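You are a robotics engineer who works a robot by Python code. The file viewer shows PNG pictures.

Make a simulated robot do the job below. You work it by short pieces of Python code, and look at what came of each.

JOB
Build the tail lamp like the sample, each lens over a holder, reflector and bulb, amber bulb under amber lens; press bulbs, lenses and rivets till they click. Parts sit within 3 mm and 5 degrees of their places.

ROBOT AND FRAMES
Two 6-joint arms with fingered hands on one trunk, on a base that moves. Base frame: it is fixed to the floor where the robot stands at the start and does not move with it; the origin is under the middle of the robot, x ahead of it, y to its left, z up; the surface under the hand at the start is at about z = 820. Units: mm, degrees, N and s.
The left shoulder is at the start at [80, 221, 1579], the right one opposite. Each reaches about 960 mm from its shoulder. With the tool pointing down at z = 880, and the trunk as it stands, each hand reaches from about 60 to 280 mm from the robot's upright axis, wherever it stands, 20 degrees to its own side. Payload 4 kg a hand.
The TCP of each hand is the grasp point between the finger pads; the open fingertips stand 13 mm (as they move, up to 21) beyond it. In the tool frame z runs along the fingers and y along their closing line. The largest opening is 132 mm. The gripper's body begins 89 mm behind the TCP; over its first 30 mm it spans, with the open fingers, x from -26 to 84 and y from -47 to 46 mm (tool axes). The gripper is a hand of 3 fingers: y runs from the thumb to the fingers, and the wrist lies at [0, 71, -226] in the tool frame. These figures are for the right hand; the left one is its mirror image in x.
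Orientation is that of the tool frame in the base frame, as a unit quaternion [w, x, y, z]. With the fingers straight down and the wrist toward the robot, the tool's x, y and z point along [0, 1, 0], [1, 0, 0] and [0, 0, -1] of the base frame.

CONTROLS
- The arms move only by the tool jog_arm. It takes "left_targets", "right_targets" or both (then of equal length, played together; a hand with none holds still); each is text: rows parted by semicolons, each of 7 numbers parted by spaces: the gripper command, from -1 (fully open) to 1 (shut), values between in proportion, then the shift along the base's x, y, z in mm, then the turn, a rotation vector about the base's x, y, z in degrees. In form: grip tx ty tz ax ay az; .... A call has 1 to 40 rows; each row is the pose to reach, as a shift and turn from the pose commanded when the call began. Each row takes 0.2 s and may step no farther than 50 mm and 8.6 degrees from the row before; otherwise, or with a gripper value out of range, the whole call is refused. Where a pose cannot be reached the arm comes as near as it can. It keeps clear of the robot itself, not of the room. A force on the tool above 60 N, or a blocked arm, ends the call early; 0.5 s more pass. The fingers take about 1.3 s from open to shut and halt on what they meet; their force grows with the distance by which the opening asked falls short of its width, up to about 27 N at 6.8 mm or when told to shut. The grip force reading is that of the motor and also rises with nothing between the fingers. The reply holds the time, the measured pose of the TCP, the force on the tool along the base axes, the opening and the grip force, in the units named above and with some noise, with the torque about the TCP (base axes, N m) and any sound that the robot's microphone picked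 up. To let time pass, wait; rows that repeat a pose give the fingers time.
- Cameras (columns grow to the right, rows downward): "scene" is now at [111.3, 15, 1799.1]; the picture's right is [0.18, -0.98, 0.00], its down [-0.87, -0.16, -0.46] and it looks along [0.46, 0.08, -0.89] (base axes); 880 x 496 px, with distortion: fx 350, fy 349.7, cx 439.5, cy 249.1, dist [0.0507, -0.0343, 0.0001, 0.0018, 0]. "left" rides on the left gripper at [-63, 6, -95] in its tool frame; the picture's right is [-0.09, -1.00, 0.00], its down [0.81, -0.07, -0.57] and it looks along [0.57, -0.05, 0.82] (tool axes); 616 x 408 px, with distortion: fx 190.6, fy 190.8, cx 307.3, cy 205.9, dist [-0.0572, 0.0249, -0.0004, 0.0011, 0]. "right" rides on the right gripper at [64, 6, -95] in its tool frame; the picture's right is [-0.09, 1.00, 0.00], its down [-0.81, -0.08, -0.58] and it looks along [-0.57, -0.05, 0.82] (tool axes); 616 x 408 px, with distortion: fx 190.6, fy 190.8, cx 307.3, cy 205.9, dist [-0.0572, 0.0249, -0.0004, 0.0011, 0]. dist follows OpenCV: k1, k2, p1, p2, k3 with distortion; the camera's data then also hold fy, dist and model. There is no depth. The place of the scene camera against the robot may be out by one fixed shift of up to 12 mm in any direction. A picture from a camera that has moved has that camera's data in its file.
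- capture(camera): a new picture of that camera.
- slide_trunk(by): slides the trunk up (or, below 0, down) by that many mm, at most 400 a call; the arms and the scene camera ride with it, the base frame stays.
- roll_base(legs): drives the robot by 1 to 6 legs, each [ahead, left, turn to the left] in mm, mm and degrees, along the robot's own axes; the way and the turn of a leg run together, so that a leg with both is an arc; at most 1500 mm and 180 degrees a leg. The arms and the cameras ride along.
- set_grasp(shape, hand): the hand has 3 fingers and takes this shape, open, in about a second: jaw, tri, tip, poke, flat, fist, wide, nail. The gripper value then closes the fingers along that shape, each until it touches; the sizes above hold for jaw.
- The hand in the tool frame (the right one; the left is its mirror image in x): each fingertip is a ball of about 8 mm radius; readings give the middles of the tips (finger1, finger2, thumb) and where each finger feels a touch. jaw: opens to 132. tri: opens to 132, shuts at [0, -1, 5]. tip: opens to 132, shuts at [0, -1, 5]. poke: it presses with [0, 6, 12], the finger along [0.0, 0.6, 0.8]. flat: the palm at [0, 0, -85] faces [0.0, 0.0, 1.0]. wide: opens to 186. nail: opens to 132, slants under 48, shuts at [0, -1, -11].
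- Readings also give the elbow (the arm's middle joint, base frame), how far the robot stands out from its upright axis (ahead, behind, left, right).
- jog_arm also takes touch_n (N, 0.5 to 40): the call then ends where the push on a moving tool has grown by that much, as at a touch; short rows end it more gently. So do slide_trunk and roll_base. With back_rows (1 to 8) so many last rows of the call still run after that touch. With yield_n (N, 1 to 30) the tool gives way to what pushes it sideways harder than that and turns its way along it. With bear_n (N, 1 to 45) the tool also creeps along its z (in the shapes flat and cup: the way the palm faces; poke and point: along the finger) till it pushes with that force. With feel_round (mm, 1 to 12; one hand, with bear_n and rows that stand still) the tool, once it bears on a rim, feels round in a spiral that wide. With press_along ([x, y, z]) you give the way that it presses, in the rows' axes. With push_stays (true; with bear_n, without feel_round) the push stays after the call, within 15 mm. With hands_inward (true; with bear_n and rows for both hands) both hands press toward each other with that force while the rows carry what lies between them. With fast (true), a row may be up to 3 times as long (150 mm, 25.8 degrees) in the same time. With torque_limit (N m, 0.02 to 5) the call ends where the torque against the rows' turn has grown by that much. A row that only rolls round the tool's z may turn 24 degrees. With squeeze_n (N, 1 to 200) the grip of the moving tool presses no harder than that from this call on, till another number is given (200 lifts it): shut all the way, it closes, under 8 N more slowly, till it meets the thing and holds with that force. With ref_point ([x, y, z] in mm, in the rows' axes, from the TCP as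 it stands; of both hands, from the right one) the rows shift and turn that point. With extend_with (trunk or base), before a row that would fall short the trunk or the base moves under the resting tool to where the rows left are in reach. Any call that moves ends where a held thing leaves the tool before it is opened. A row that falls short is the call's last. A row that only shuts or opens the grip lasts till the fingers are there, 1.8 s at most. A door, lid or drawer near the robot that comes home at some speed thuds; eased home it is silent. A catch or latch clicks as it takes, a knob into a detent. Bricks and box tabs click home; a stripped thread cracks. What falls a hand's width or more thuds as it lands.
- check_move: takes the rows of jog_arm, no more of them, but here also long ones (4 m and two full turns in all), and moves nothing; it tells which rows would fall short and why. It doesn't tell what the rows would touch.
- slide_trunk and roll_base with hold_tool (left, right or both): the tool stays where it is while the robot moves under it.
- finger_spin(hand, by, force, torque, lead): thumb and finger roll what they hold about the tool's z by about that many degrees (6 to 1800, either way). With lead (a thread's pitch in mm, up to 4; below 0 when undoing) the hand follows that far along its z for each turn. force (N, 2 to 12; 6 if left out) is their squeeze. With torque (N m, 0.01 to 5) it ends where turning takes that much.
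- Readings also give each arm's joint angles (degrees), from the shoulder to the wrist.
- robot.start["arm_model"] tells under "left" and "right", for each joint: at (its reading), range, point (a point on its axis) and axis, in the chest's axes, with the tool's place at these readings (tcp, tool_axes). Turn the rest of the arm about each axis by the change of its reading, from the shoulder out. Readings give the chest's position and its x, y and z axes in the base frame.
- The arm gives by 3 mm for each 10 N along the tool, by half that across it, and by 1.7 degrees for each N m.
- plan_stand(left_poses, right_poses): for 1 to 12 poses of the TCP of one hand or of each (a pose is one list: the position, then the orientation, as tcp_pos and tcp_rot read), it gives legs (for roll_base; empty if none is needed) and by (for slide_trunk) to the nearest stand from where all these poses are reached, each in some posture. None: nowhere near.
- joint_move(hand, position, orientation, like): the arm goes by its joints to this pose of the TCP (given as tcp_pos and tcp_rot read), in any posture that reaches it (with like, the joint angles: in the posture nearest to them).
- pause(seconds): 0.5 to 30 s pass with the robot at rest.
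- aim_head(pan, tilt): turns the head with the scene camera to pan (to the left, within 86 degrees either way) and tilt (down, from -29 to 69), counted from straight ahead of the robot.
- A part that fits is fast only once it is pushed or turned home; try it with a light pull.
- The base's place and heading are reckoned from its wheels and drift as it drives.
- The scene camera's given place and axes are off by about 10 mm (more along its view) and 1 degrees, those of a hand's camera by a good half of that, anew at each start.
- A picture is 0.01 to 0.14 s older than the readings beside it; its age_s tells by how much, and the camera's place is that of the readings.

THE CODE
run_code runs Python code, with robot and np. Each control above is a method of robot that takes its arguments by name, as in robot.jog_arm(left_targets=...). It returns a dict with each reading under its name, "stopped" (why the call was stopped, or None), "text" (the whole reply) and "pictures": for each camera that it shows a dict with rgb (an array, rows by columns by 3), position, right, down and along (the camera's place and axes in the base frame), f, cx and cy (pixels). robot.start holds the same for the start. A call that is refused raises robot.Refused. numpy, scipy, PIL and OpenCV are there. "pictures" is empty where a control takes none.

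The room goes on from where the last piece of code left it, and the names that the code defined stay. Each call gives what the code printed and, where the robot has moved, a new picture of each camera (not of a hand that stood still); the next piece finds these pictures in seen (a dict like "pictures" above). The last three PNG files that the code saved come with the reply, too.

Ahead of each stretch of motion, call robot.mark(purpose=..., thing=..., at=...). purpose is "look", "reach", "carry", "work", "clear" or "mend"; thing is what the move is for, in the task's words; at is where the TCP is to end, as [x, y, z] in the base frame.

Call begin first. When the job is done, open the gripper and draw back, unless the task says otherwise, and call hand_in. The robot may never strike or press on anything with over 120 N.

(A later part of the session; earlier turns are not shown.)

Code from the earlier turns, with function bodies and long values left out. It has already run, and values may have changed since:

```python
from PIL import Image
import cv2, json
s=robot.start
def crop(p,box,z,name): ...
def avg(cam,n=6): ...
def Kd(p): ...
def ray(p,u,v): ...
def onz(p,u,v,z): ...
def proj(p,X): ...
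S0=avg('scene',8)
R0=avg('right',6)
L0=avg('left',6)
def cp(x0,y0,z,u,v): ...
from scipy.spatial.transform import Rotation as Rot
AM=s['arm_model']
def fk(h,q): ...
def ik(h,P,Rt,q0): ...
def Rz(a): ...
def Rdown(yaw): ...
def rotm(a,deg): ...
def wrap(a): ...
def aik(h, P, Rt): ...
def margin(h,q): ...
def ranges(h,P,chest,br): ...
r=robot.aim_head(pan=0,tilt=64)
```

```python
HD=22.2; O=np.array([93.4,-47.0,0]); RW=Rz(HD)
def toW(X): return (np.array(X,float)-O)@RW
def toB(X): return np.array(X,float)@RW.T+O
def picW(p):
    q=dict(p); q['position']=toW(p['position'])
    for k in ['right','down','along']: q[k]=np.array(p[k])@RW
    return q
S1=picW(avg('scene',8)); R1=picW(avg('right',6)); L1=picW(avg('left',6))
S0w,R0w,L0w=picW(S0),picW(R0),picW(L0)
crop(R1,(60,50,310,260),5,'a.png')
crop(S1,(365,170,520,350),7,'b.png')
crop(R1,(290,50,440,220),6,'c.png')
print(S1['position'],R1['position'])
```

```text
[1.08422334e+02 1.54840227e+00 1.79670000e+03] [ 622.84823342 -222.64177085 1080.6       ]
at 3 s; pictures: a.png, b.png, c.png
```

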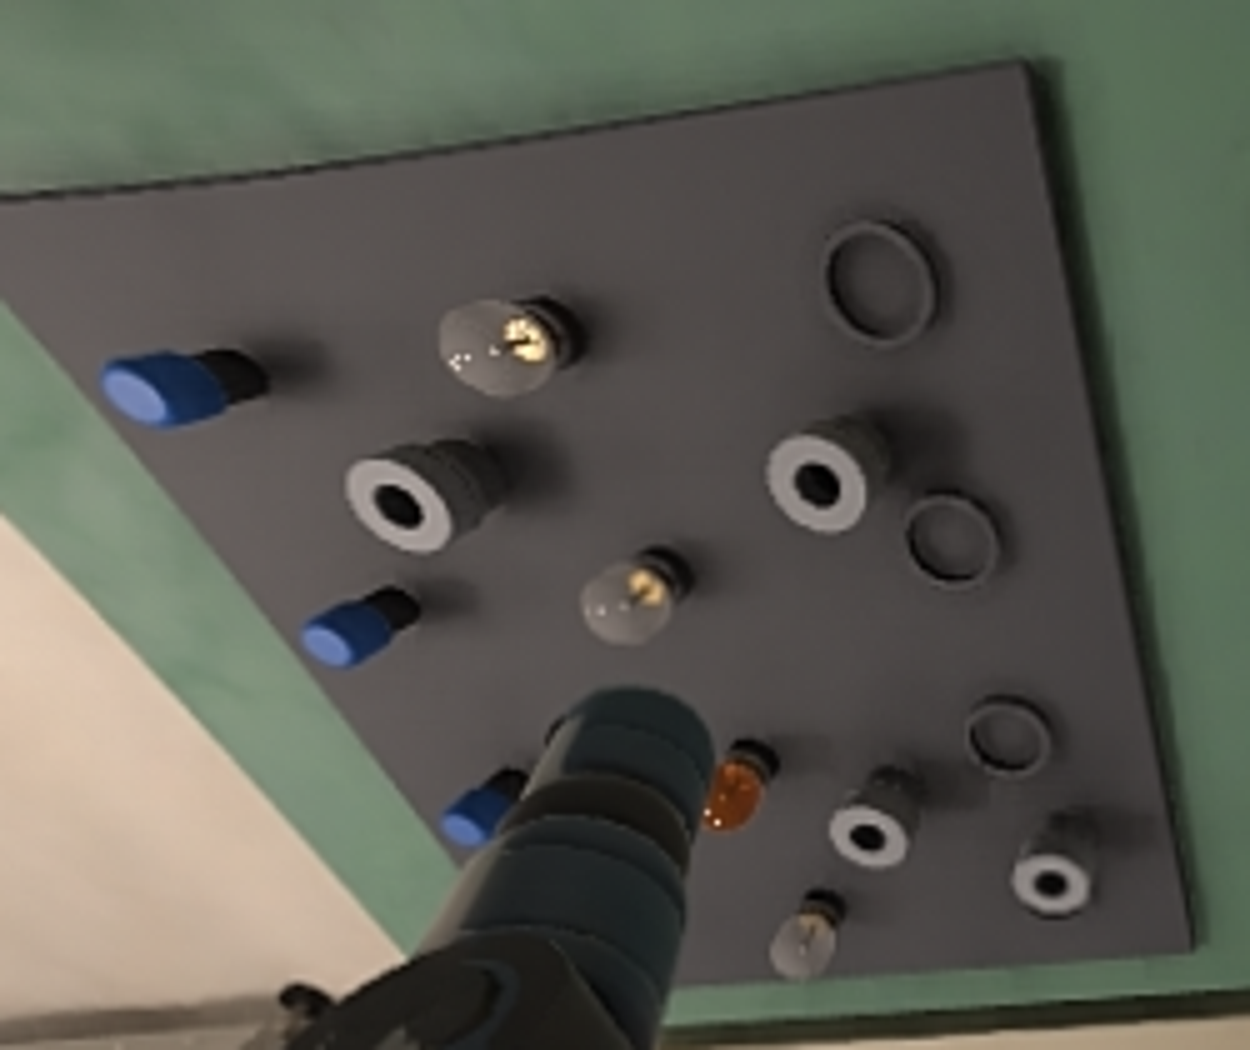

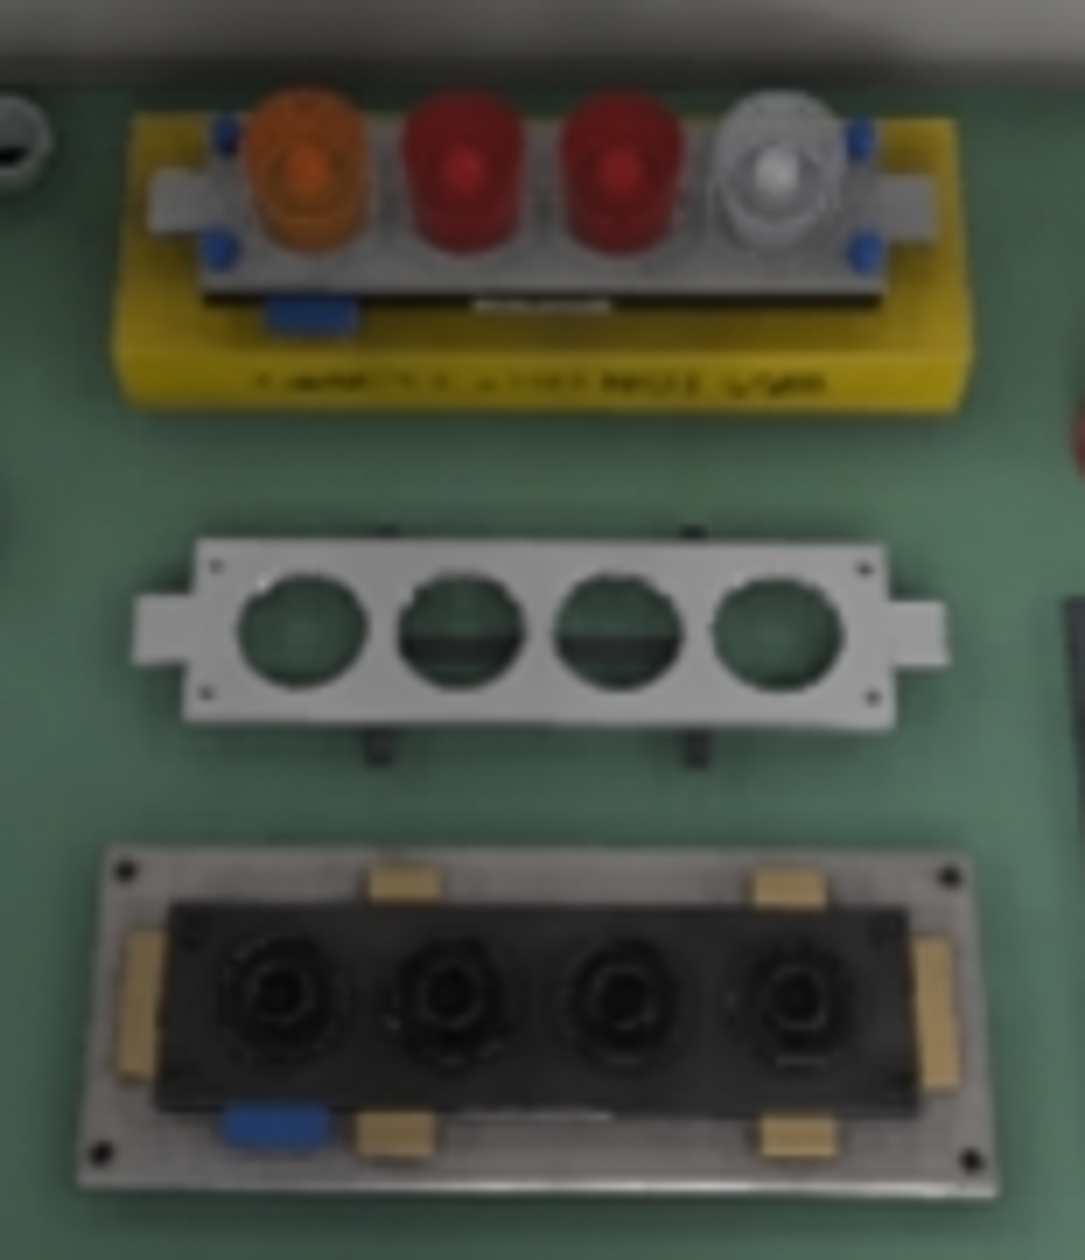

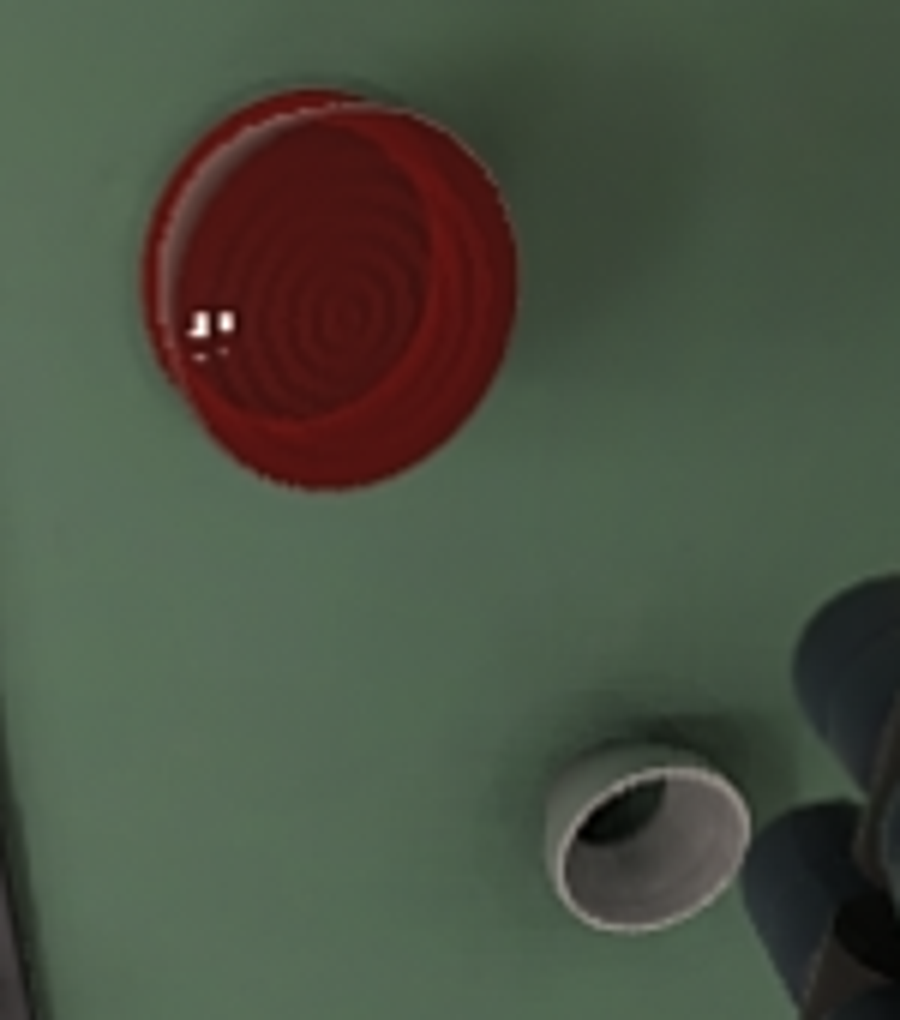

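```python
def tri(obs):
    A=np.zeros((3,3)); b=np.zeros(3); rs=[]
    for p,(u,v) in obs:
        r=ray(p,u,v); M=np.eye(3)-np.outer(r,r); A+=M; b+=M@p['position']; rs.append((M,p['position']))
    X=np.linalg.solve(A,b); return X,[round(float(np.linalg.norm(M@(X-o))),1) for M,o in rs]
a0=lambda u,v:(R0w,cp(200,0,4,u,v)); a1=lambda u,v:(R1,cp(60,50,5,u,v)); s0=lambda u,v:(S0w,cp(470,165,6,u,v))
for n,obs in [('h3',[a0(750,262),a1(868,836)]),('h4',[a0(992,246),a1(1051,883)]),('ring3',[a0(883,75),a1(1008,735)]),('b4',[a0(648,520),a1(803,945)]),('r3',[a0(278,464),a1(463,827)]),('r2',[a0(120,208),a1(328,644)]),('matBR',[a0(1088,406),a1(1190,946)]),
   ('h1',[s0(320,468),a1(818,484)]),('h2',[s0(375,658),a1(398,505)]),('h3',[s0(537,472),a1(868,836)]),('h4',[s0(546,378),a1(1051,883)])]:
    X,e=tri(obs); print(n,X.round(1),e)
for n,(u,v),z in [('h1',(818,484),855),('h2',(398,505),855),('b1',(497,347),850),('b2',(627,603),850),('r1',(133,391),855)]:
    print(n,onz(R1,*cp(60,50,5,u,v),z).round(1))
for n,(u,v),z in [('s1',(280,992),845),('s2',(452,995),845),('s3',(625,997),845),('s4',(798,1000),845)]:
    print(n,onz(S1,*cp(365,170,7,u,v),z).round(1))
c=robot.capture(camera='right'); print(c.keys())
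print(np.array([robot.capture(camera='right')['pictures']['right']['position'] for i in range(5)]))
print(np.array([robot.capture(camera='right')['pictures']['right']['along'] for i in range(3)]))
```

```text
h3 [ 494.9 -391.6  856.7] [1.2, 1.2]
h4 [ 547.  -414.8  857.1] [1.4, 1.4]
ring3 [ 538.5 -373.1  835. ] [1.3, 1.3]
b4 [ 454.1 -439.9  851.4] [1.1, 1.1]
r3 [ 368.1 -377.6  855.8] [0.9, 0.9]
r2 [ 366.8 -313.6  856.5] [0.2, 0.2]
matBR [ 583.1 -473.6  830.7] [2.6, 2.6]
h1 [ 502.3 -302.9  834.6] [11.7, 11.7]
h2 [ 391.1 -293.7  842. ] [10.6, 10.6]
h3 [ 477.4 -420.1  827.8] [6.6, 6.6]
h4 [ 534.4 -451.3  820.1] [5.2, 5.2]
h1 [ 514.9 -285.2  855. ]
h2 [ 407.6 -279.6  855. ]
b1 [ 448.4 -248.1  850. ]
b2 [ 449.9 -312.4  850. ]
r1 [ 363.3 -249.3  855. ]
s1 [376.8  99.1 845. ]
s2 [375.9  30.8 845. ]
s3 [375.5 -37.7 845. ]
s4 [ 374.7 -106.2  845. ]
dict_keys(['stopped', 'text', 'taken', 'pictures'])
[[ 754.2  -17.8 1080.6]
 [ 754.2  -17.8 1080.6]
 [ 754.2  -17.8 1080.6]
 [ 754.2  -17.8 1080.6]
 [ 754.2  -17.8 1080.6]]
[[ 0.1675 -0.5521 -0.8168]
 [ 0.1675 -0.5521 -0.8168]
 [ 0.1675 -0.5521 -0.8168]]
at 3 s; pictures: none, as the robot has not moved
```

```python
ST={'r':r}
LOG=[]
def upd(r):
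    if 'right_tcp_pos' in r: ST['r']=r
    return r
def pose(h,r=None):
    r=r or ST['r']; q=r[h+'_tcp_rot']
    return toW(r[h+'_tcp_pos']), RW.T@Rot.from_quat([q[1],q[2],q[3],q[0]]).as_matrix()
def yawof(R): return np.degrees(np.arctan2(R[1,1],R[0,1]))
GR={'left':-1.,'right':-1.}; YAW={'left':0.,'right':0.}
def gof(w): return float(np.clip(1-w/66.,-1,1))
def rows_txt(h,seq,P0=None,R0_=None):
    if P0 is None: P0,R0_=pose(h)
    out=[]
    for g,P,R in seq:
        d=RW@(np.array(P)-P0); rv=RW@np.degrees(Rot.from_matrix(R@R0_.T).as_rotvec())
        out.append('%.4f %.2f %.2f %.2f %.3f %.3f %.3f'%(g,*d,*rv))
    return '; '.join(out)
def plan(h,pts,yaw=None,w=None,vmax=42,amax=7.5,rnd=25,yspan=(0,1),gspan=(0,1),n=None,tilt=None):
    # smooth path through pts (W frame) with rounded corners; yaw and grip change on the way
    P0,Rs=pose(h); y0=YAW[h]+wrap(yawof(Rs)-YAW[h]); y1=YAW[h] if yaw is None else yaw
    g0=GR[h]; g1=g0 if w is None else gof(w)
    K=[P0]+[np.array(p,float) for p in pts]; D=[K[0]]
    for i in range(1,len(K)-1):
        a,b,c=K[i-1],K[i],K[i+1]; la,lc=np.linalg.norm(b-a),np.linalg.norm(c-b)
        ra,rc=min(rnd,la*.5),min(rnd*1.6,lc*.5)
        if i==len(K)-2 and len(K)>3: ra,rc=min(rnd*1.6,la*.5),min(rnd,lc*.5)
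        A=b+(a-b)/la*ra; C=b+(c-b)/lc*rc
        for t in np.linspace(0,1,12): D.append((1-t)**2*A+2*t*(1-t)*b+t*t*C)
    D.append(K[-1]); D=np.array(D); sl=np.r_[0,np.cumsum(np.linalg.norm(np.diff(D,axis=0),axis=1))]; L=max(sl[-1],1e-6)
    E0=Rot.from_matrix(Rs@Rdown(y0).T).as_rotvec(); E1=np.zeros(3) if tilt is None else np.radians(tilt)
    def make(N):
        v=np.minimum(1,np.minimum((np.arange(N)+1)/2.5,(N-np.arange(N))/3.)); f=np.cumsum(v)/v.sum(); seq=[]
        for t in f:
            P=np.array([np.interp(t*L,sl,D[:,k]) for k in range(3)])
            ty=np.clip((t-yspan[0])/(yspan[1]-yspan[0]),0,1); tg=np.clip((t-gspan[0])/(gspan[1]-gspan[0]),0,1)
            seq.append((g0+(g1-g0)*tg,P,Rot.from_rotvec(E0+(E1-E0)*ty).as_matrix()@Rdown(y0+(y1-y0)*ty)))
        return seq
    for N in ([n] if n else range(1,41)):
        seq=make(N); Ps=[P0]+[q[1] for q in seq]; Rr=[Rs]+[q[2] for q in seq]
        ds=max(np.linalg.norm(Ps[i+1]-Ps[i]) for i in range(N)); da=max(np.degrees(Rot.from_matrix(Rr[i+1]@Rr[i].T).magnitude()) for i in range(N))
        if ds<=vmax and da<=amax: break
    return dict(h=h,seq=seq,yaw=y1,g=g1)
def chestW(r=None):
    r=r or ST['r']; return toW(r['chest position']), RW.T@np.array(r['chest axes']).T if False else np.eye(3)
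def show(pl,dz=0):
    c=toW(ST['r']['chest position'])+[0,0,dz]
    for g,P,R in pl['seq']:
        o=aik(pl['h'],P-c,R); print(P.round(),round(yawof(R)),np.delete(o[0],2).round() if o else None)
def chk(pl): print(robot.check_move(**{pl['h']+'_targets':rows_txt(pl['h'],pl['seq'])})['text'])
def brief(r,h):
    P,R=pose(h,r)
    print(h,'t',r['clock'],'P',P.round(1),'yaw %.1f'%yawof(R),'z',R[:,2].round(3),'F',(np.array(r[h+'_ft_force'])@RW).round(1),'w',r[h+'_width'],'gf',r[h+'_gripper_force'],'q',r[h+'_joint angles'],'chest',r['chest position'][2])
    std={'clock','trunk travel left (down, up)','robot x, y, heading','stands out','chest position','chest axes','head pan, tilt'}
    for l in r['text'].split('\n'):
        k=l.split(':')[0]
        if k in std: continue
        if any(k==a+'_'+b for a in('left','right') for b in('tcp_pos','tcp_rot','ft_force','wrist_torque','width','gripper_force','shape','fingertips','joint angles','elbow')): continue
        print('  >',l)
    if r['stopped']: print('  STOPPED',r['stopped'])
def run(pl,quiet=False,**kw):
    h=pl['h']; r=upd(robot.jog_arm(**{h+'_targets':rows_txt(h,pl['seq'])},**kw)); GR[h]=pl['g']; YAW[h]=pl['yaw']; LOG.append(r['text'])
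    if not quiet: brief(r,h)
    return r
def mark(p,t,P): robot.mark(purpose=p,thing=t,at=[round(float(x),1) for x in toB(P)])
pl=plan('right',[[407,-280,925]],yaw=110,w=48)
show(pl); chk(pl)
```

```text
[ 611. -287.  984.] 3 [   6.   43.   32.   -6. -115.   -9.]
[ 600. -286.  981.] 9 [   5.   39.   39.  -10. -117.  -15.]
[ 586. -286.  977.] 16 [   4.   35.   46.  -15. -118.  -23.]
[ 573. -285.  973.] 23 [   4.   31.   52.  -19. -119.  -31.]
[ 559. -285.  969.] 30 [   3.   27.   58.  -24. -118.  -38.]
[ 545. -284.  965.] 38 [   2.   23.   63.  -28. -116.  -46.]
[ 531. -284.  961.] 45 [   1.   20.   68.  -31. -114.  -53.]
[ 517. -284.  957.] 52 [   1.   16.   72.  -34. -111.  -59.]
[ 504. -283.  953.] 59 [   0.   13.   76.  -36. -108.  -65.]
[ 490. -283.  949.] 67 [  -0.    9.   80.  -38. -105.  -71.]
[ 476. -282.  945.] 74 [  -1.    6.   84.  -39. -101.  -77.]
[ 462. -282.  941.] 81 [ -1.   2.  87. -40. -96. -82.]
[ 448. -281.  937.] 88 [ -2.  -1.  91. -40. -92. -87.]
[ 435. -281.  933.] 96 [ -2.  -5.  94. -40. -87. -92.]
[ 421. -280.  929.] 103 [ -2.  -8.  96. -40. -82. -97.]
[ 412. -280.  926.] 108 [  -2.  -10.   98.  -39.  -78. -101.]
[ 407. -280.  925.] 110 [  -1.  -11.   99.  -39.  -76. -103.]
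right hand would fall short: row 1, 2, 3, 4, 5, 6, 7, 8, 9, 10, 11, 12, 13, 14, 15 (row 1: joint 5 at its end (1 is at the shoulder); short by 4.0 mm and 1.0 degrees; another posture of the arm reaches the last pose; with extend_with the robot looks for a place from which the rows are in reach)
right fingertips at the last pose, as now bent (base frame): [[516.0, -106.0, 922.0], [533.0, -90.0, 922.0], [625.0, -209.0, 923.0]]
at 3 s; pictures: scene
```

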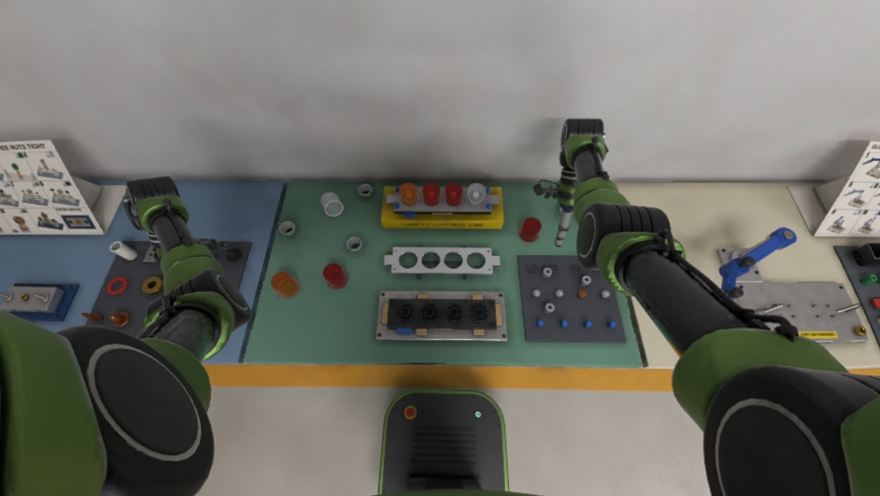

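```python
def planj(h,P,yaw,w=None,vmax=42,amax=7.5):
    c=toW(ST['r']['chest position']); P0,Rs=pose(h)
    q0=aik(h,P0-c,Rs)[0]; q1=aik(h,np.array(P)-c,Rdown(yaw))[0]
    g0=GR[h]; g1=g0 if w is None else gof(w)
    pa,Ra,_=fk(h,q0); pb,Rb,_=fk(h,q1); ea=P0-c-pa; eb=np.array(P)-c-pb
    for N in range(2,41):
        v=np.minimum(1,np.minimum((np.arange(N)+1)/2.5,(N-np.arange(N))/3.)); f=np.cumsum(v)/v.sum(); seq=[]
        for t in f:
            p,R,_=fk(h,q0+(q1-q0)*t); seq.append((g0+(g1-g0)*t,p+c+ea*(1-t)+eb*t,Rot.from_matrix(R).as_matrix()))
        seq[-1]=(g1,np.array(P,float),Rdown(yaw))
        Ps=[P0]+[q[1] for q in seq]; Rr=[Rs]+[q[2] for q in seq]
        ds=max(np.linalg.norm(Ps[i+1]-Ps[i]) for i in range(N)); da=max(np.degrees(Rot.from_matrix(Rr[i+1]@Rr[i].T).magnitude()) for i in range(N))
        if ds<=vmax and da<=amax: break
    return dict(h=h,seq=seq,yaw=yaw,g=g1)
pl=planj('right',[407,-280,925],110,w=48)
show(pl); chk(pl)
```

```text
[ 617. -285.  979.] 2 [   6.   44.   29.   -5. -112.   -9.]
[ 615. -281.  966.] 7 [   6.   41.   33.   -7. -110.  -14.]
[ 611. -276.  952.] 13 [   5.   38.   37.   -9. -108.  -20.]
[ 606. -271.  940.] 20 [   5.   34.   41.  -11. -106.  -26.]
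[ 598. -266.  929.] 26 [   4.   31.   46.  -13. -104.  -31.]
[ 589. -262.  920.] 33 [   4.   27.   50.  -16. -101.  -37.]
[ 578. -258.  912.] 40 [  3.  24.  55. -18. -99. -43.]
[ 565. -255.  906.] 47 [  3.  20.  59. -20. -97. -49.]
[ 550. -253.  901.] 54 [  2.  17.  63. -22. -94. -55.]
[ 535. -252.  898.] 62 [  2.  13.  68. -24. -92. -61.]
[ 518. -252.  897.] 69 [  1.  10.  72. -26. -90. -67.]
[ 500. -254.  897.] 76 [  1.   6.  77. -28. -88. -73.]
[ 482. -256.  899.] 83 [  0.   3.  81. -30. -85. -79.]
[ 463. -260.  902.] 90 [ -0.  -1.  85. -33. -83. -85.]
[ 444. -266.  908.] 97 [ -0.  -4.  90. -35. -81. -91.]
[ 425. -272.  915.] 103 [ -1.  -8.  94. -37. -78. -97.]
[ 413. -277.  922.] 108 [  -1.  -10.   97.  -38.  -77. -101.]
[ 407. -280.  925.] 110 [  -1.  -11.   99.  -39.  -76. -103.]
every row is in reach
right fingertips at the last pose, as now bent (base frame): [[516.0, -106.0, 922.0], [533.0, -90.0, 922.0], [625.0, -209.0, 923.0]]
at 3 s; pictures: scene
```

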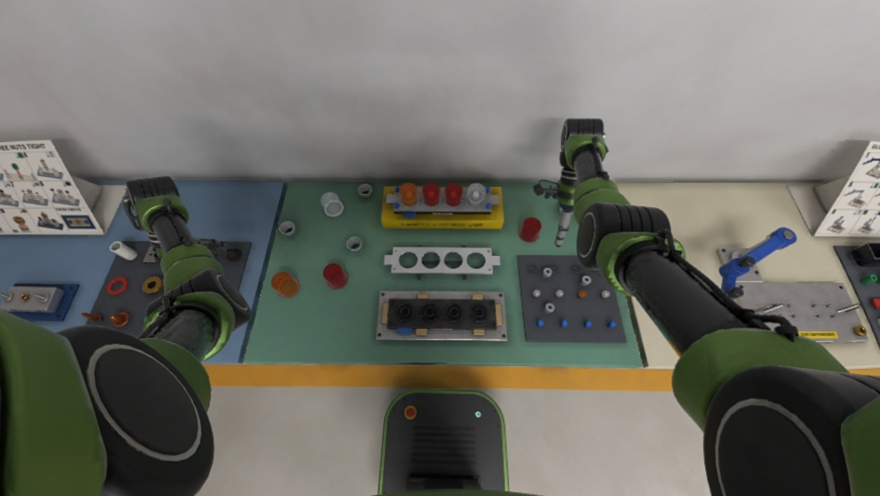

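```python
N=len(pl['seq'])
pl['seq']=[(g,P+[0,0,32*np.sin(np.pi*(i+1)/N)**2],R) for i,(g,P,R) in enumerate(pl['seq'])]
print([round(q[1][2]) for q in pl['seq']])
t=robot.check_move(right_targets=rows_txt('right',pl['seq']))['text']; print(t)
PICS={}
def look(h,name,n=4):
    p=picW(avg(h,n)); p['h']=h; p['tcp']=pose(h); p['tips']=np.array(ST['r'][h+'_fingertips']); PICS[name]=p; return p
if 'every row' in t:
    mark('reach','holder',[407,-280,925])
    r=run(pl); print(r['right_fingertips'])
    p=look('right','A1'); crop(p,(0,0,616,408),2.5,'a.png')
```

```text
[980, 970, 960, 953, 948, 944, 940, 937, 933, 929, 925, 921, 917, 915, 916, 919, 922, 925]
every row is in reach
right fingertips at the last pose, as now bent (base frame): [[516.0, -106.0, 922.0], [533.0, -90.0, 922.0], [625.0, -209.0, 923.0]]
right t 8.2 P [ 404.  -278.6  926.9] yaw 109.6 z [-0.002 -0.002 -1.   ] F [-0.8 -0.7  0.5] w 47.8 gf 0.1 q [-1.4, -11.9, 0.0, 99.6, -38.9, -76.6, -102.6] chest 1578.6
  > right joints allow a turn about the tool's z of: [60.0, -50.0]
[[11.9, 32.5, 4.9], [-12.1, 31.5, 5.4], [-0.3, -32.9, 3.5]]
at 8 s; pictures: scene, right, a.png
```

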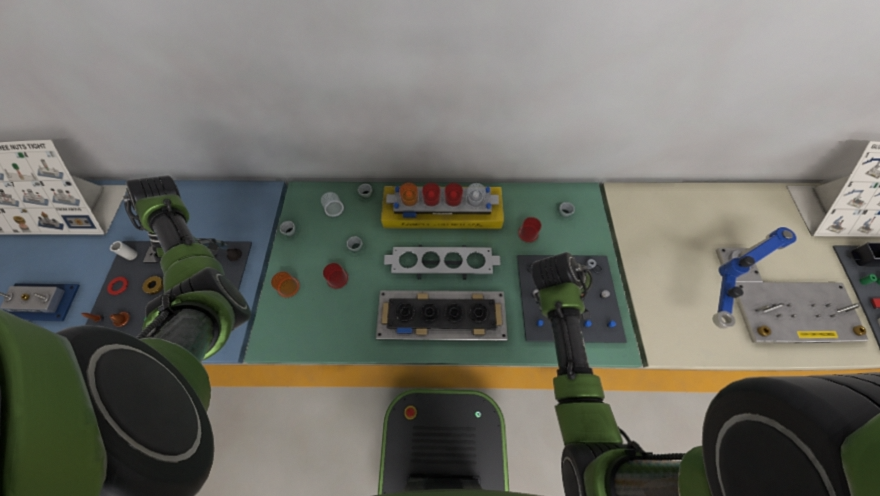

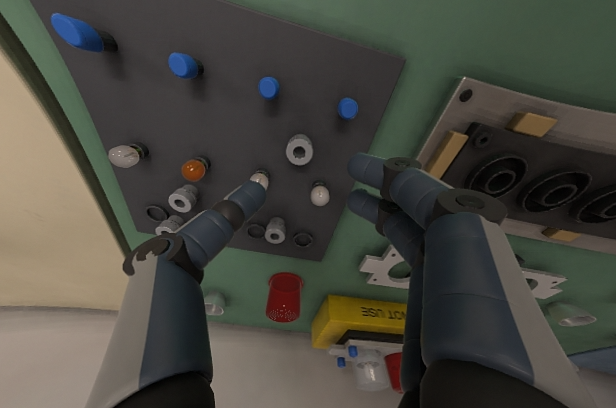

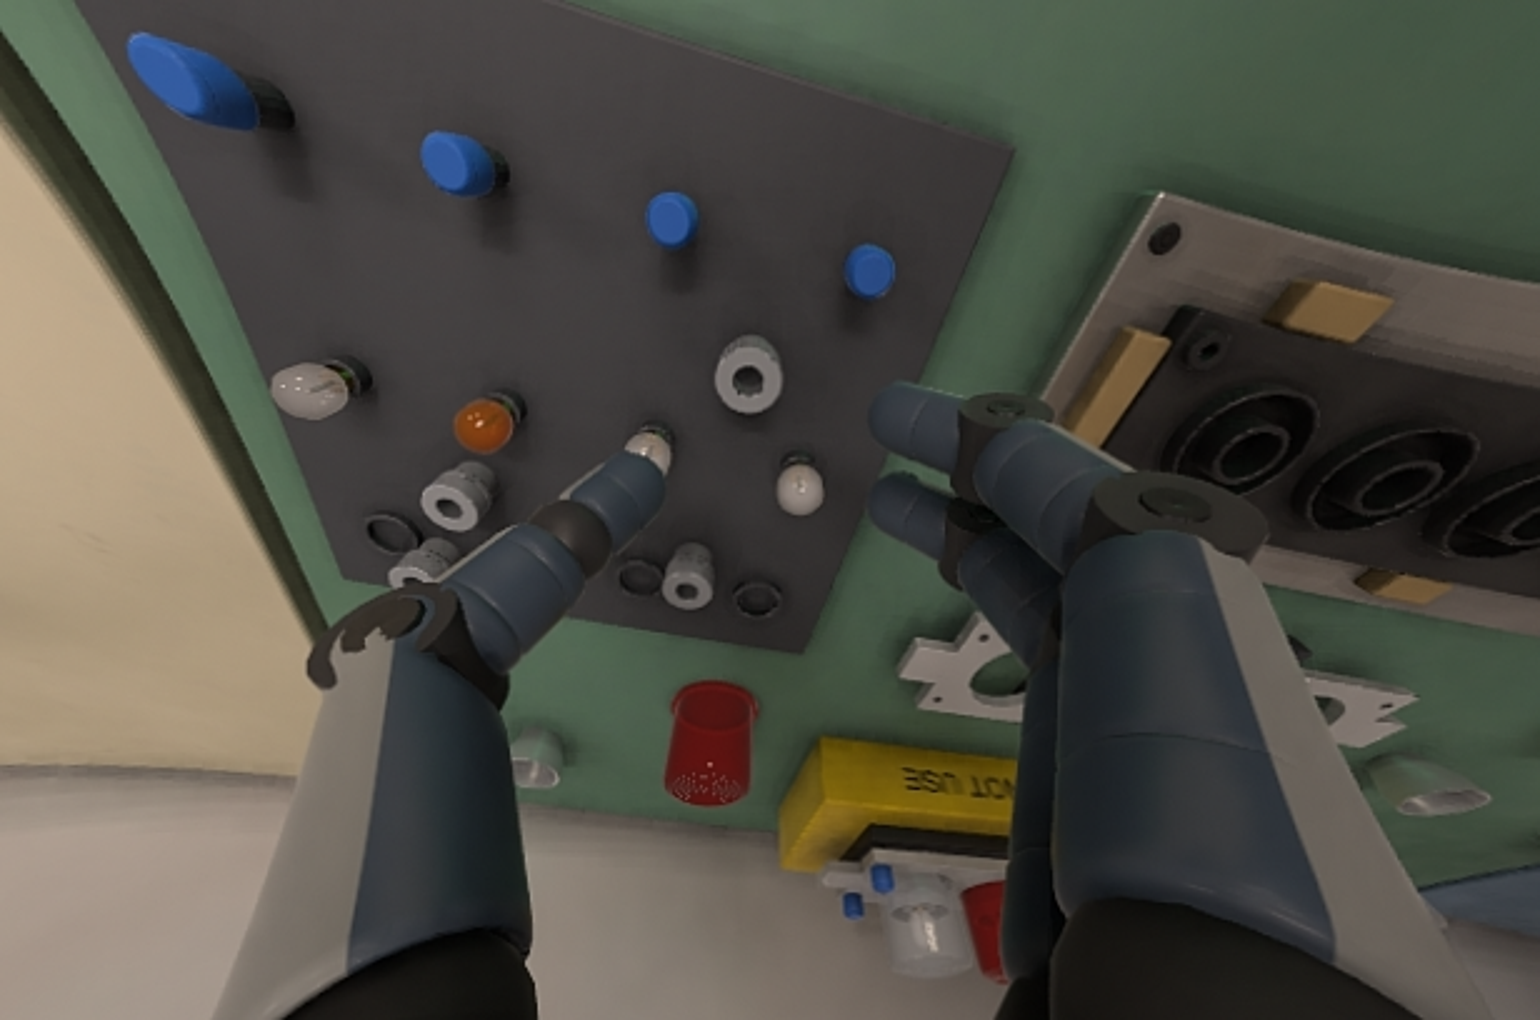

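```python
from scipy.ndimage import map_coordinates, gaussian_filter
from PIL import ImageDraw
R1['h']='right'; R0w['h']='right'; L1['h']='left'; L0w['h']='left'
PICS['R1']=R1; PICS['R0']=R0w; PICS['L1']=L1; PICS['L0']=L0w
CAL={'right':np.zeros(6),'left':np.zeros(6)}
def cal(p,d=None,e=None):
    if isinstance(p,str): p=PICS[p]
    d=CAL[p['h']] if d is None else d
    M=np.stack([p['right'],p['down'],p['along']],1); U,_,Vt=np.linalg.svd(M); M=U@Vt
    q=dict(p); pos=p['position']+M@d[:3]; M=M@Rot.from_rotvec(np.radians(d[3:])).as_matrix()
    e=p.get('fix') if e is None else e
    if e is not None: pos=Rz(e[2])@pos+[e[0],e[1],0]; M=Rz(e[2])@M
    q['position']=pos; q['right'],q['down'],q['along']=M.T; return q
def und(p,uv):
    K,d=Kd(p); xy=cv2.undistortPointsIter(np.array(uv,float).reshape(-1,1,2),K,d,None,None,(3,100,1e-10))[:,0]
    return np.c_[xy,np.ones(len(xy))]
def circ(c,r,n=60,a0=0,a1=360):
    t=np.radians(np.linspace(a0,a1,n,endpoint=(a1-a0)<360)); return np.c_[c[0]+r*np.cos(t),c[1]+r*np.sin(t),np.full(n,c[2])]
def view(p,box,z,name,curves=(),pts=(),gain=1.,gamma=1.):
    im=(np.clip(p['rgb']*gain/255.,0,1)**gamma*255).astype(np.uint8)
    im=Image.fromarray(im).crop(box); im=im.resize((int(im.width*z),int(im.height*z)),Image.BICUBIC); d=ImageDraw.Draw(im)
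    f=lambda uv:[((u-box[0]+.5)*z-.5,(v-box[1]+.5)*z-.5) for u,v in uv]
    for c in curves:
        for x,y in f(proj(p,c)): d.ellipse([x-1,y-1,x+1,y+1],fill=(0,255,0))
    for c in pts:
        for x,y in f(c): d.ellipse([x-1,y-1,x+1,y+1],fill=(255,0,255))
    if name: im.save(name)
    return im
print(PICS['A1']['position'],PICS['A1']['tcp'][0])
for n in ['A1']:
    p=PICS[n]; P,R=p['tcp']; print(R.T@(p['position']-P),R.T@p['along'],R.T@p['right'])
view(PICS['A1'],(240,60,390,220),7,'a.png')
view(PICS['A1'],(440,100,616,240),7,'b.png',gain=2.2)
view(PICS['A1'],(290,280,430,400),7,'c.png',gain=1.3)
```

```text
[ 343.91169111 -294.25696035 1021.7       ] [ 403.98313645 -278.5932617   926.9       ]
[ 62.08634696   5.32492471 -94.64618691] [-0.57325971 -0.05147819  0.81778225] [-9.04172798e-02  9.95891379e-01 -6.82985716e-04]
at 8 s; pictures: a.png, b.png, c.png
```

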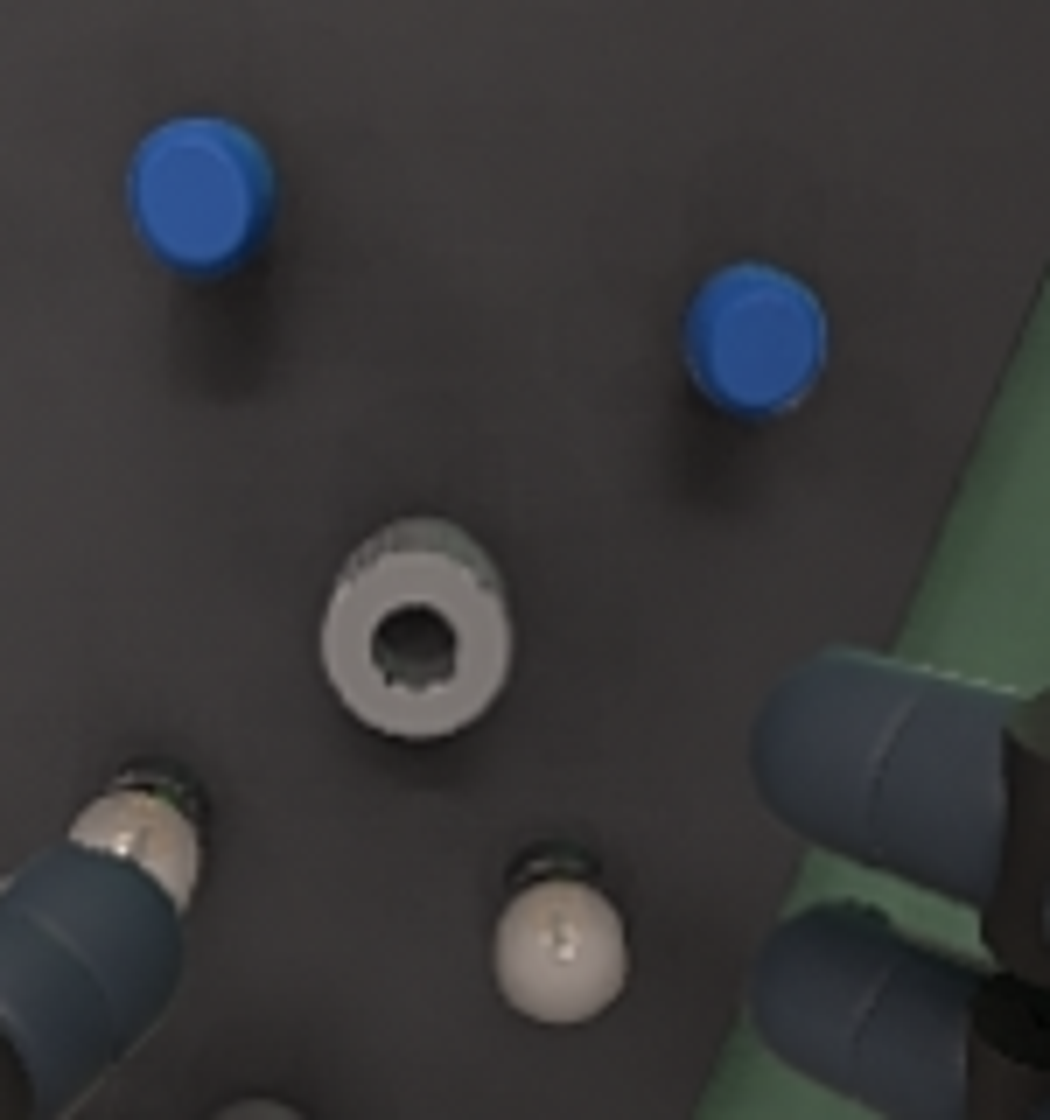

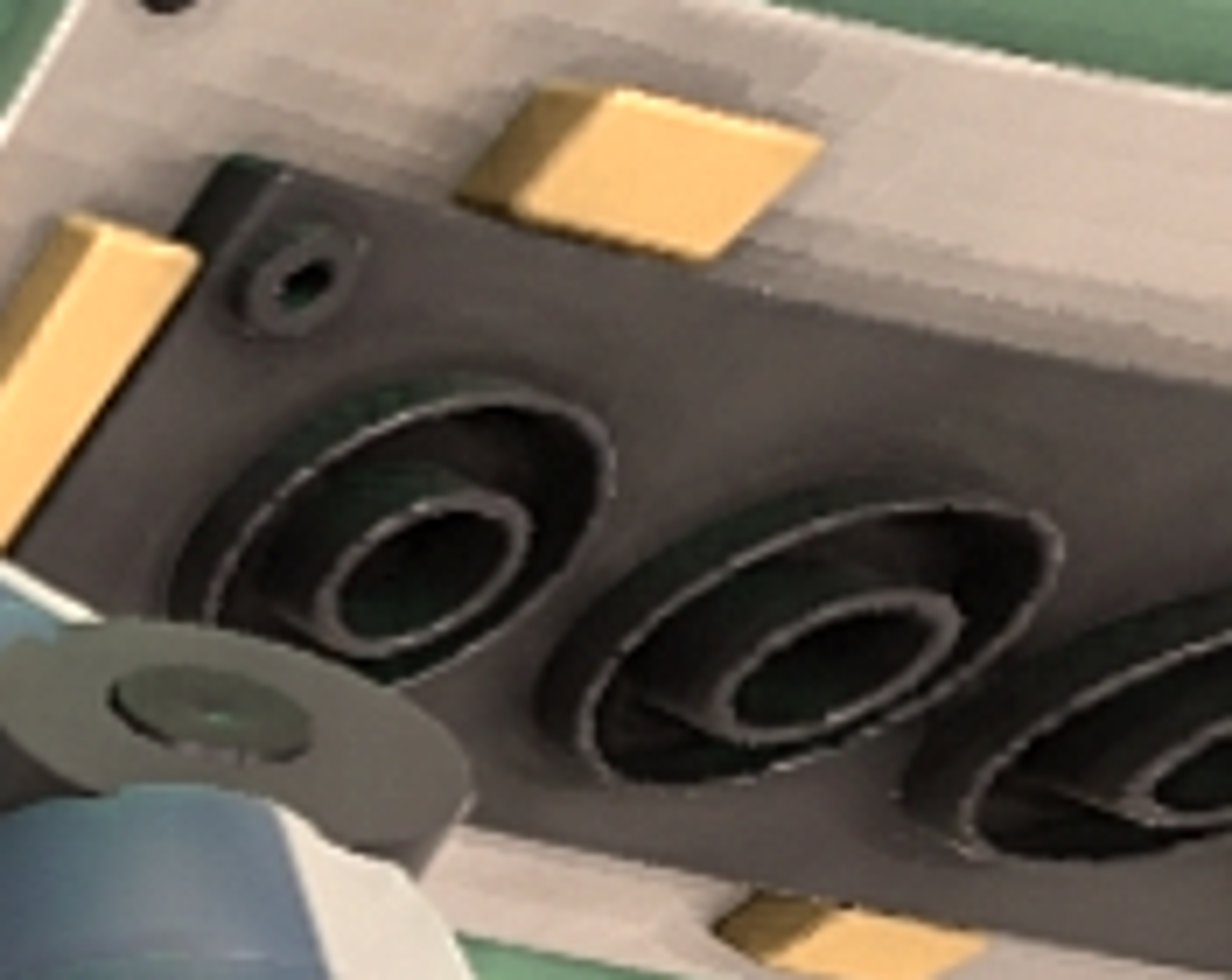

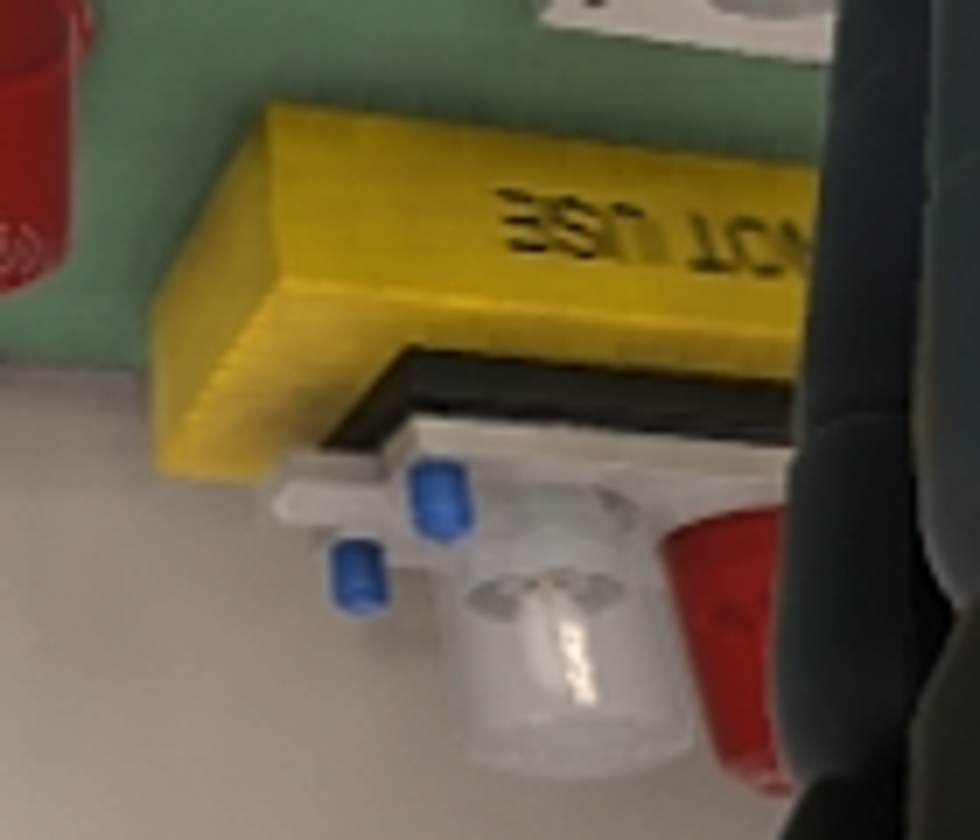

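```python
r=upd(robot.pause(seconds=0.5)); brief(r,'right')
MOUNT={}
for h in ['right','left']:
    p=picW(robot.capture(camera=h)['pictures'][h]); P,R=pose(h)
    M=np.stack([p['right'],p['down'],p['along']],1)
    MOUNT[h]=(R.T@(p['position']-P),R.T@M); print(h,p['position'].round(2),MOUNT[h][0].round(2),MOUNT[h][1].round(4).T)
print(R0['position'],L0['position'])
t=robot.check_move(right_targets='0.27 0 0 0 0 0 0'); print(t['text'],t.keys())
P,R=pose('right'); print(toB(P+np.array(r['right_fingertips'])@R.T).round(1))
```

```text
right t 8.7 P [ 403.8 -278.6  926.8] yaw 109.6 z [-0.002 -0.002 -1.   ] F [-0.4 -0.7 -0.4] w 47.8 gf 0.0 q [-1.4, -11.9, 0.0, 99.6, -38.9, -76.6, -102.6] chest 1578.6
  > left_mean force: [-0.25, 0.33, 0.19]
  > right_mean force: [-0.11, -0.1, 0.13]
right [ 343.82 -294.22 1021.6 ] [ 61.95   5.33 -94.65] [[-9.040e-02  9.959e-01 -6.000e-04]
 [-8.143e-01 -7.430e-02 -5.757e-01]
 [-5.734e-01 -5.150e-02  8.177e-01]]
left [ 445.39  532.16 1080.1 ] [-62.62   5.45 -94.05] [[-0.0935 -0.9956  0.0012]
 [ 0.8151 -0.0773 -0.5741]
 [ 0.5717 -0.0528  0.8188]]
[ 623.1 -224.2 1082.2] [ 448.2  531.5 1081.4]
every row is in reach
right fingertips at the last pose, as now bent (base frame): [[544.0, -137.0, 922.0], [562.0, -121.0, 922.0], [596.0, -177.0, 923.0]] dict_keys(['stopped', 'text', 'every row is in reach', 'right fingertips at the last pose, as now bent (base frame)', 'pictures'])
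[[ 542.  -136.1  921.9]
 [ 560.5 -120.9  921.3]
 [ 594.7 -176.7  923.3]]
at 9 s; pictures: scene
```

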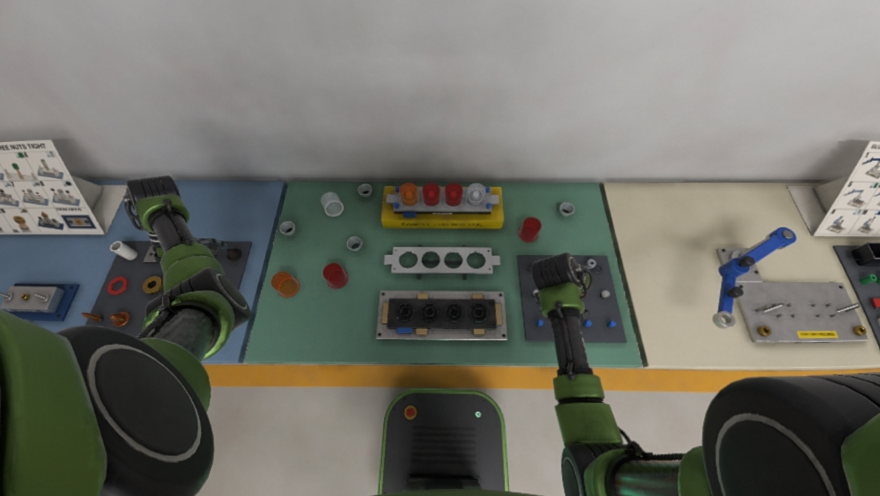

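```python
print(LOG[-1]); print(r['text'])
print(L1['position'],R1['position'])
for h,pp,P,q in [('right',R0,s['right_tcp_pos'],s['right_tcp_rot']),('left',L0,s['left_tcp_pos'],s['left_tcp_rot'])]:
    R=Rot.from_quat([q[1],q[2],q[3],q[0]]).as_matrix(); print(h,R.T@(pp['position']-np.array(P)))
for h in ['right','left']:
    p,R,_=fk(h,r[h+'_joint angles']); A=np.array(r['chest axes']); 
    print(h,toW(A@p+r['chest position']).round(1),toW(A.T@p+r['chest position']).round(1),pose(h)[0].round(1))
```

```text
clock: 8.2
left_tcp_pos: [275.7, 669.8, 986.1]
left_tcp_rot: [-0.001, 0.557, 0.831, -0.001]
left_ft_force: [0.9, -0.3, -0.2]
left_wrist_torque: [0.04, -0.04, 0.02]
left_width: 131.8
left_gripper_force: 0.0
left_shape: jaw
left_fingertips: [[-12.0, 73.7, 4.8], [11.7, 73.5, 4.1], [-0.2, -75.6, 3.7]]
left_joint angles: [40.8, 32.3, 0.0, 52.4, -27.5, -114.4, -45.7]
left_elbow: [188.7, 395.8, 1281.9]
right_tcp_pos: [572.7, -152.3, 926.9]
right_tcp_rot: [-0.001, -0.357, 0.934, -0.001]
right_ft_force: [-0.5, -1.0, 0.5]
right_wrist_torque: [0.01, -0.02, 0.04]
right_width: 47.8
right_gripper_force: 0.1
right_shape: jaw
right_fingertips: [[11.9, 32.5, 4.9], [-12.1, 31.5, 5.4], [-0.3, -32.9, 3.5]]
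right_joint angles: [-1.4, -11.9, 0.0, 99.6, -38.9, -76.6, -102.6]
right_elbow: [215.3, -237.3, 1203.8]
right joints allow a turn about the tool's z of: [60.0, -50.0]
trunk travel left (down, up): [-832.0, 8.0]
robot x, y, heading: [93.4, -47.0, 22.2]
stands out: [581.0, 290.0, 650.0, 349.0]
chest position: [95.0, -44.6, 1578.6]
chest axes: [[0.925, 0.3801, -0.002], [-0.3801, 0.925, -0.001], [0.0014, 0.0016, 1.0]]
head pan, tilt: [0.1, 64.0]
clock: 8.7
left_tcp_pos: [275.6, 669.8, 986.1]
left_tcp_rot: [-0.001, 0.557, 0.831, -0.001]
left_ft_force: [0.6, 1.1, 0.0]
left_mean force: [-0.25, 0.33, 0.19]
left_wrist_torque: [-0.01, -0.01, 0.0]
left_width: 131.8
left_gripper_force: 0.0
left_shape: jaw
left_fingertips: [[-12.0, 73.7, 4.8], [11.7, 73.5, 4.1], [-0.2, -75.6, 3.7]]
left_joint angles: [40.8, 32.3, 0.0, 52.4, -27.5, -114.4, -45.7]
left_elbow: [188.7, 395.8, 1281.9]
right_tcp_pos: [572.5, -152.4, 926.8]
right_tcp_rot: [-0.001, -0.357, 0.934, -0.001]
right_ft_force: [-0.1, -0.8, -0.4]
right_mean force: [-0.11, -0.1, 0.13]
right_wrist_torque: [-0.06, -0.01, -0.02]
right_width: 47.8
right_gripper_force: 0.0
right_shape: jaw
right_fingertips: [[11.9, 32.5, 4.9], [-12.1, 31.5, 5.4], [-0.3, -32.9, 3.5]]
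right_joint angles: [-1.4, -11.9, 0.0, 99.6, -38.9, -76.6, -102.6]
right_elbow: [215.3, -237.3, 1203.8]
trunk travel left (down, up): [-832.0, 8.0]
robot x, y, heading: [93.4, -47.0, 22.2]
stands out: [581.0, 290.0, 650.0, 349.0]
chest position: [94.9, -44.6, 1578.6]
chest axes: [[0.9249, 0.3801, -0.0019], [-0.3801, 0.9249, -0.001], [0.0014, 0.0016, 1.0]]
head pan, tilt: [0.1, 64.0]
[ 445.22105944  532.01530827 1080.1       ] [ 622.84823342 -222.64177085 1080.6       ]
right [ 64.           5.72614344 -96.81658578]
left [-62.65452346   6.15191317 -96.79738971]
right [  92.4 -479.5  927.9] [ 402.6 -278.8  927.3] [ 403.8 -278.6  926.8]
left [730.6 117.1 990.5] [437.  594.3 987.5] [439.5 594.8 986.1]
at 9 s; pictures: none, as the robot has not moved
```

```python
MT={'right':np.array([64,6,-95.]),'left':np.array([-63,6,-95.])}
MR={h:MOUNT[h][1] for h in MOUNT}
for h in MR:
    U,_,Vt=np.linalg.svd(MR[h]); MR[h]=U@Vt
def toolcam(p,d=None):
    # the camera expressed in the tool frame
    if isinstance(p,str): p=PICS[p]
    q=dict(p); q['position']=MT[p['h']].copy(); q['right'],q['down'],q['along']=MR[p['h']].T; q['fix']=None
    return cal(q,d)
def sil(p,c,r,n=48):
    v=np.array(c)-p['position']; D=np.linalg.norm(v); v=v/D
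    a=np.cross(v,p['down']); a/=np.linalg.norm(a); b=np.cross(v,a); t=np.linspace(0,2*np.pi,n,endpoint=False)
    return np.array(c)-v*r*r/D+r*np.sqrt(1-r*r/D/D)*(np.outer(np.cos(t),a)+np.outer(np.sin(t),b))
R1['tips']=np.array(s['right_fingertips']); R0w['tips']=R1['tips']; L1['tips']=np.array(s['left_fingertips']); L0w['tips']=L1['tips']
q=toolcam('A1'); view(q,(215,135,405,235),7,'a.png',[sil(q,c,8) for c in q['tips']],gain=1.8)
q=toolcam('R1'); view(q,(140,125,490,245),4,'b.png',[sil(q,c,8) for c in q['tips']],gain=1.8)
q=toolcam('L0'); view(q,(130,145,480,265),4,'c.png',[sil(q,c,8) for c in q['tips']],gain=1.8)
```

```text
at 9 s; pictures: a.png, b.png, c.png
```

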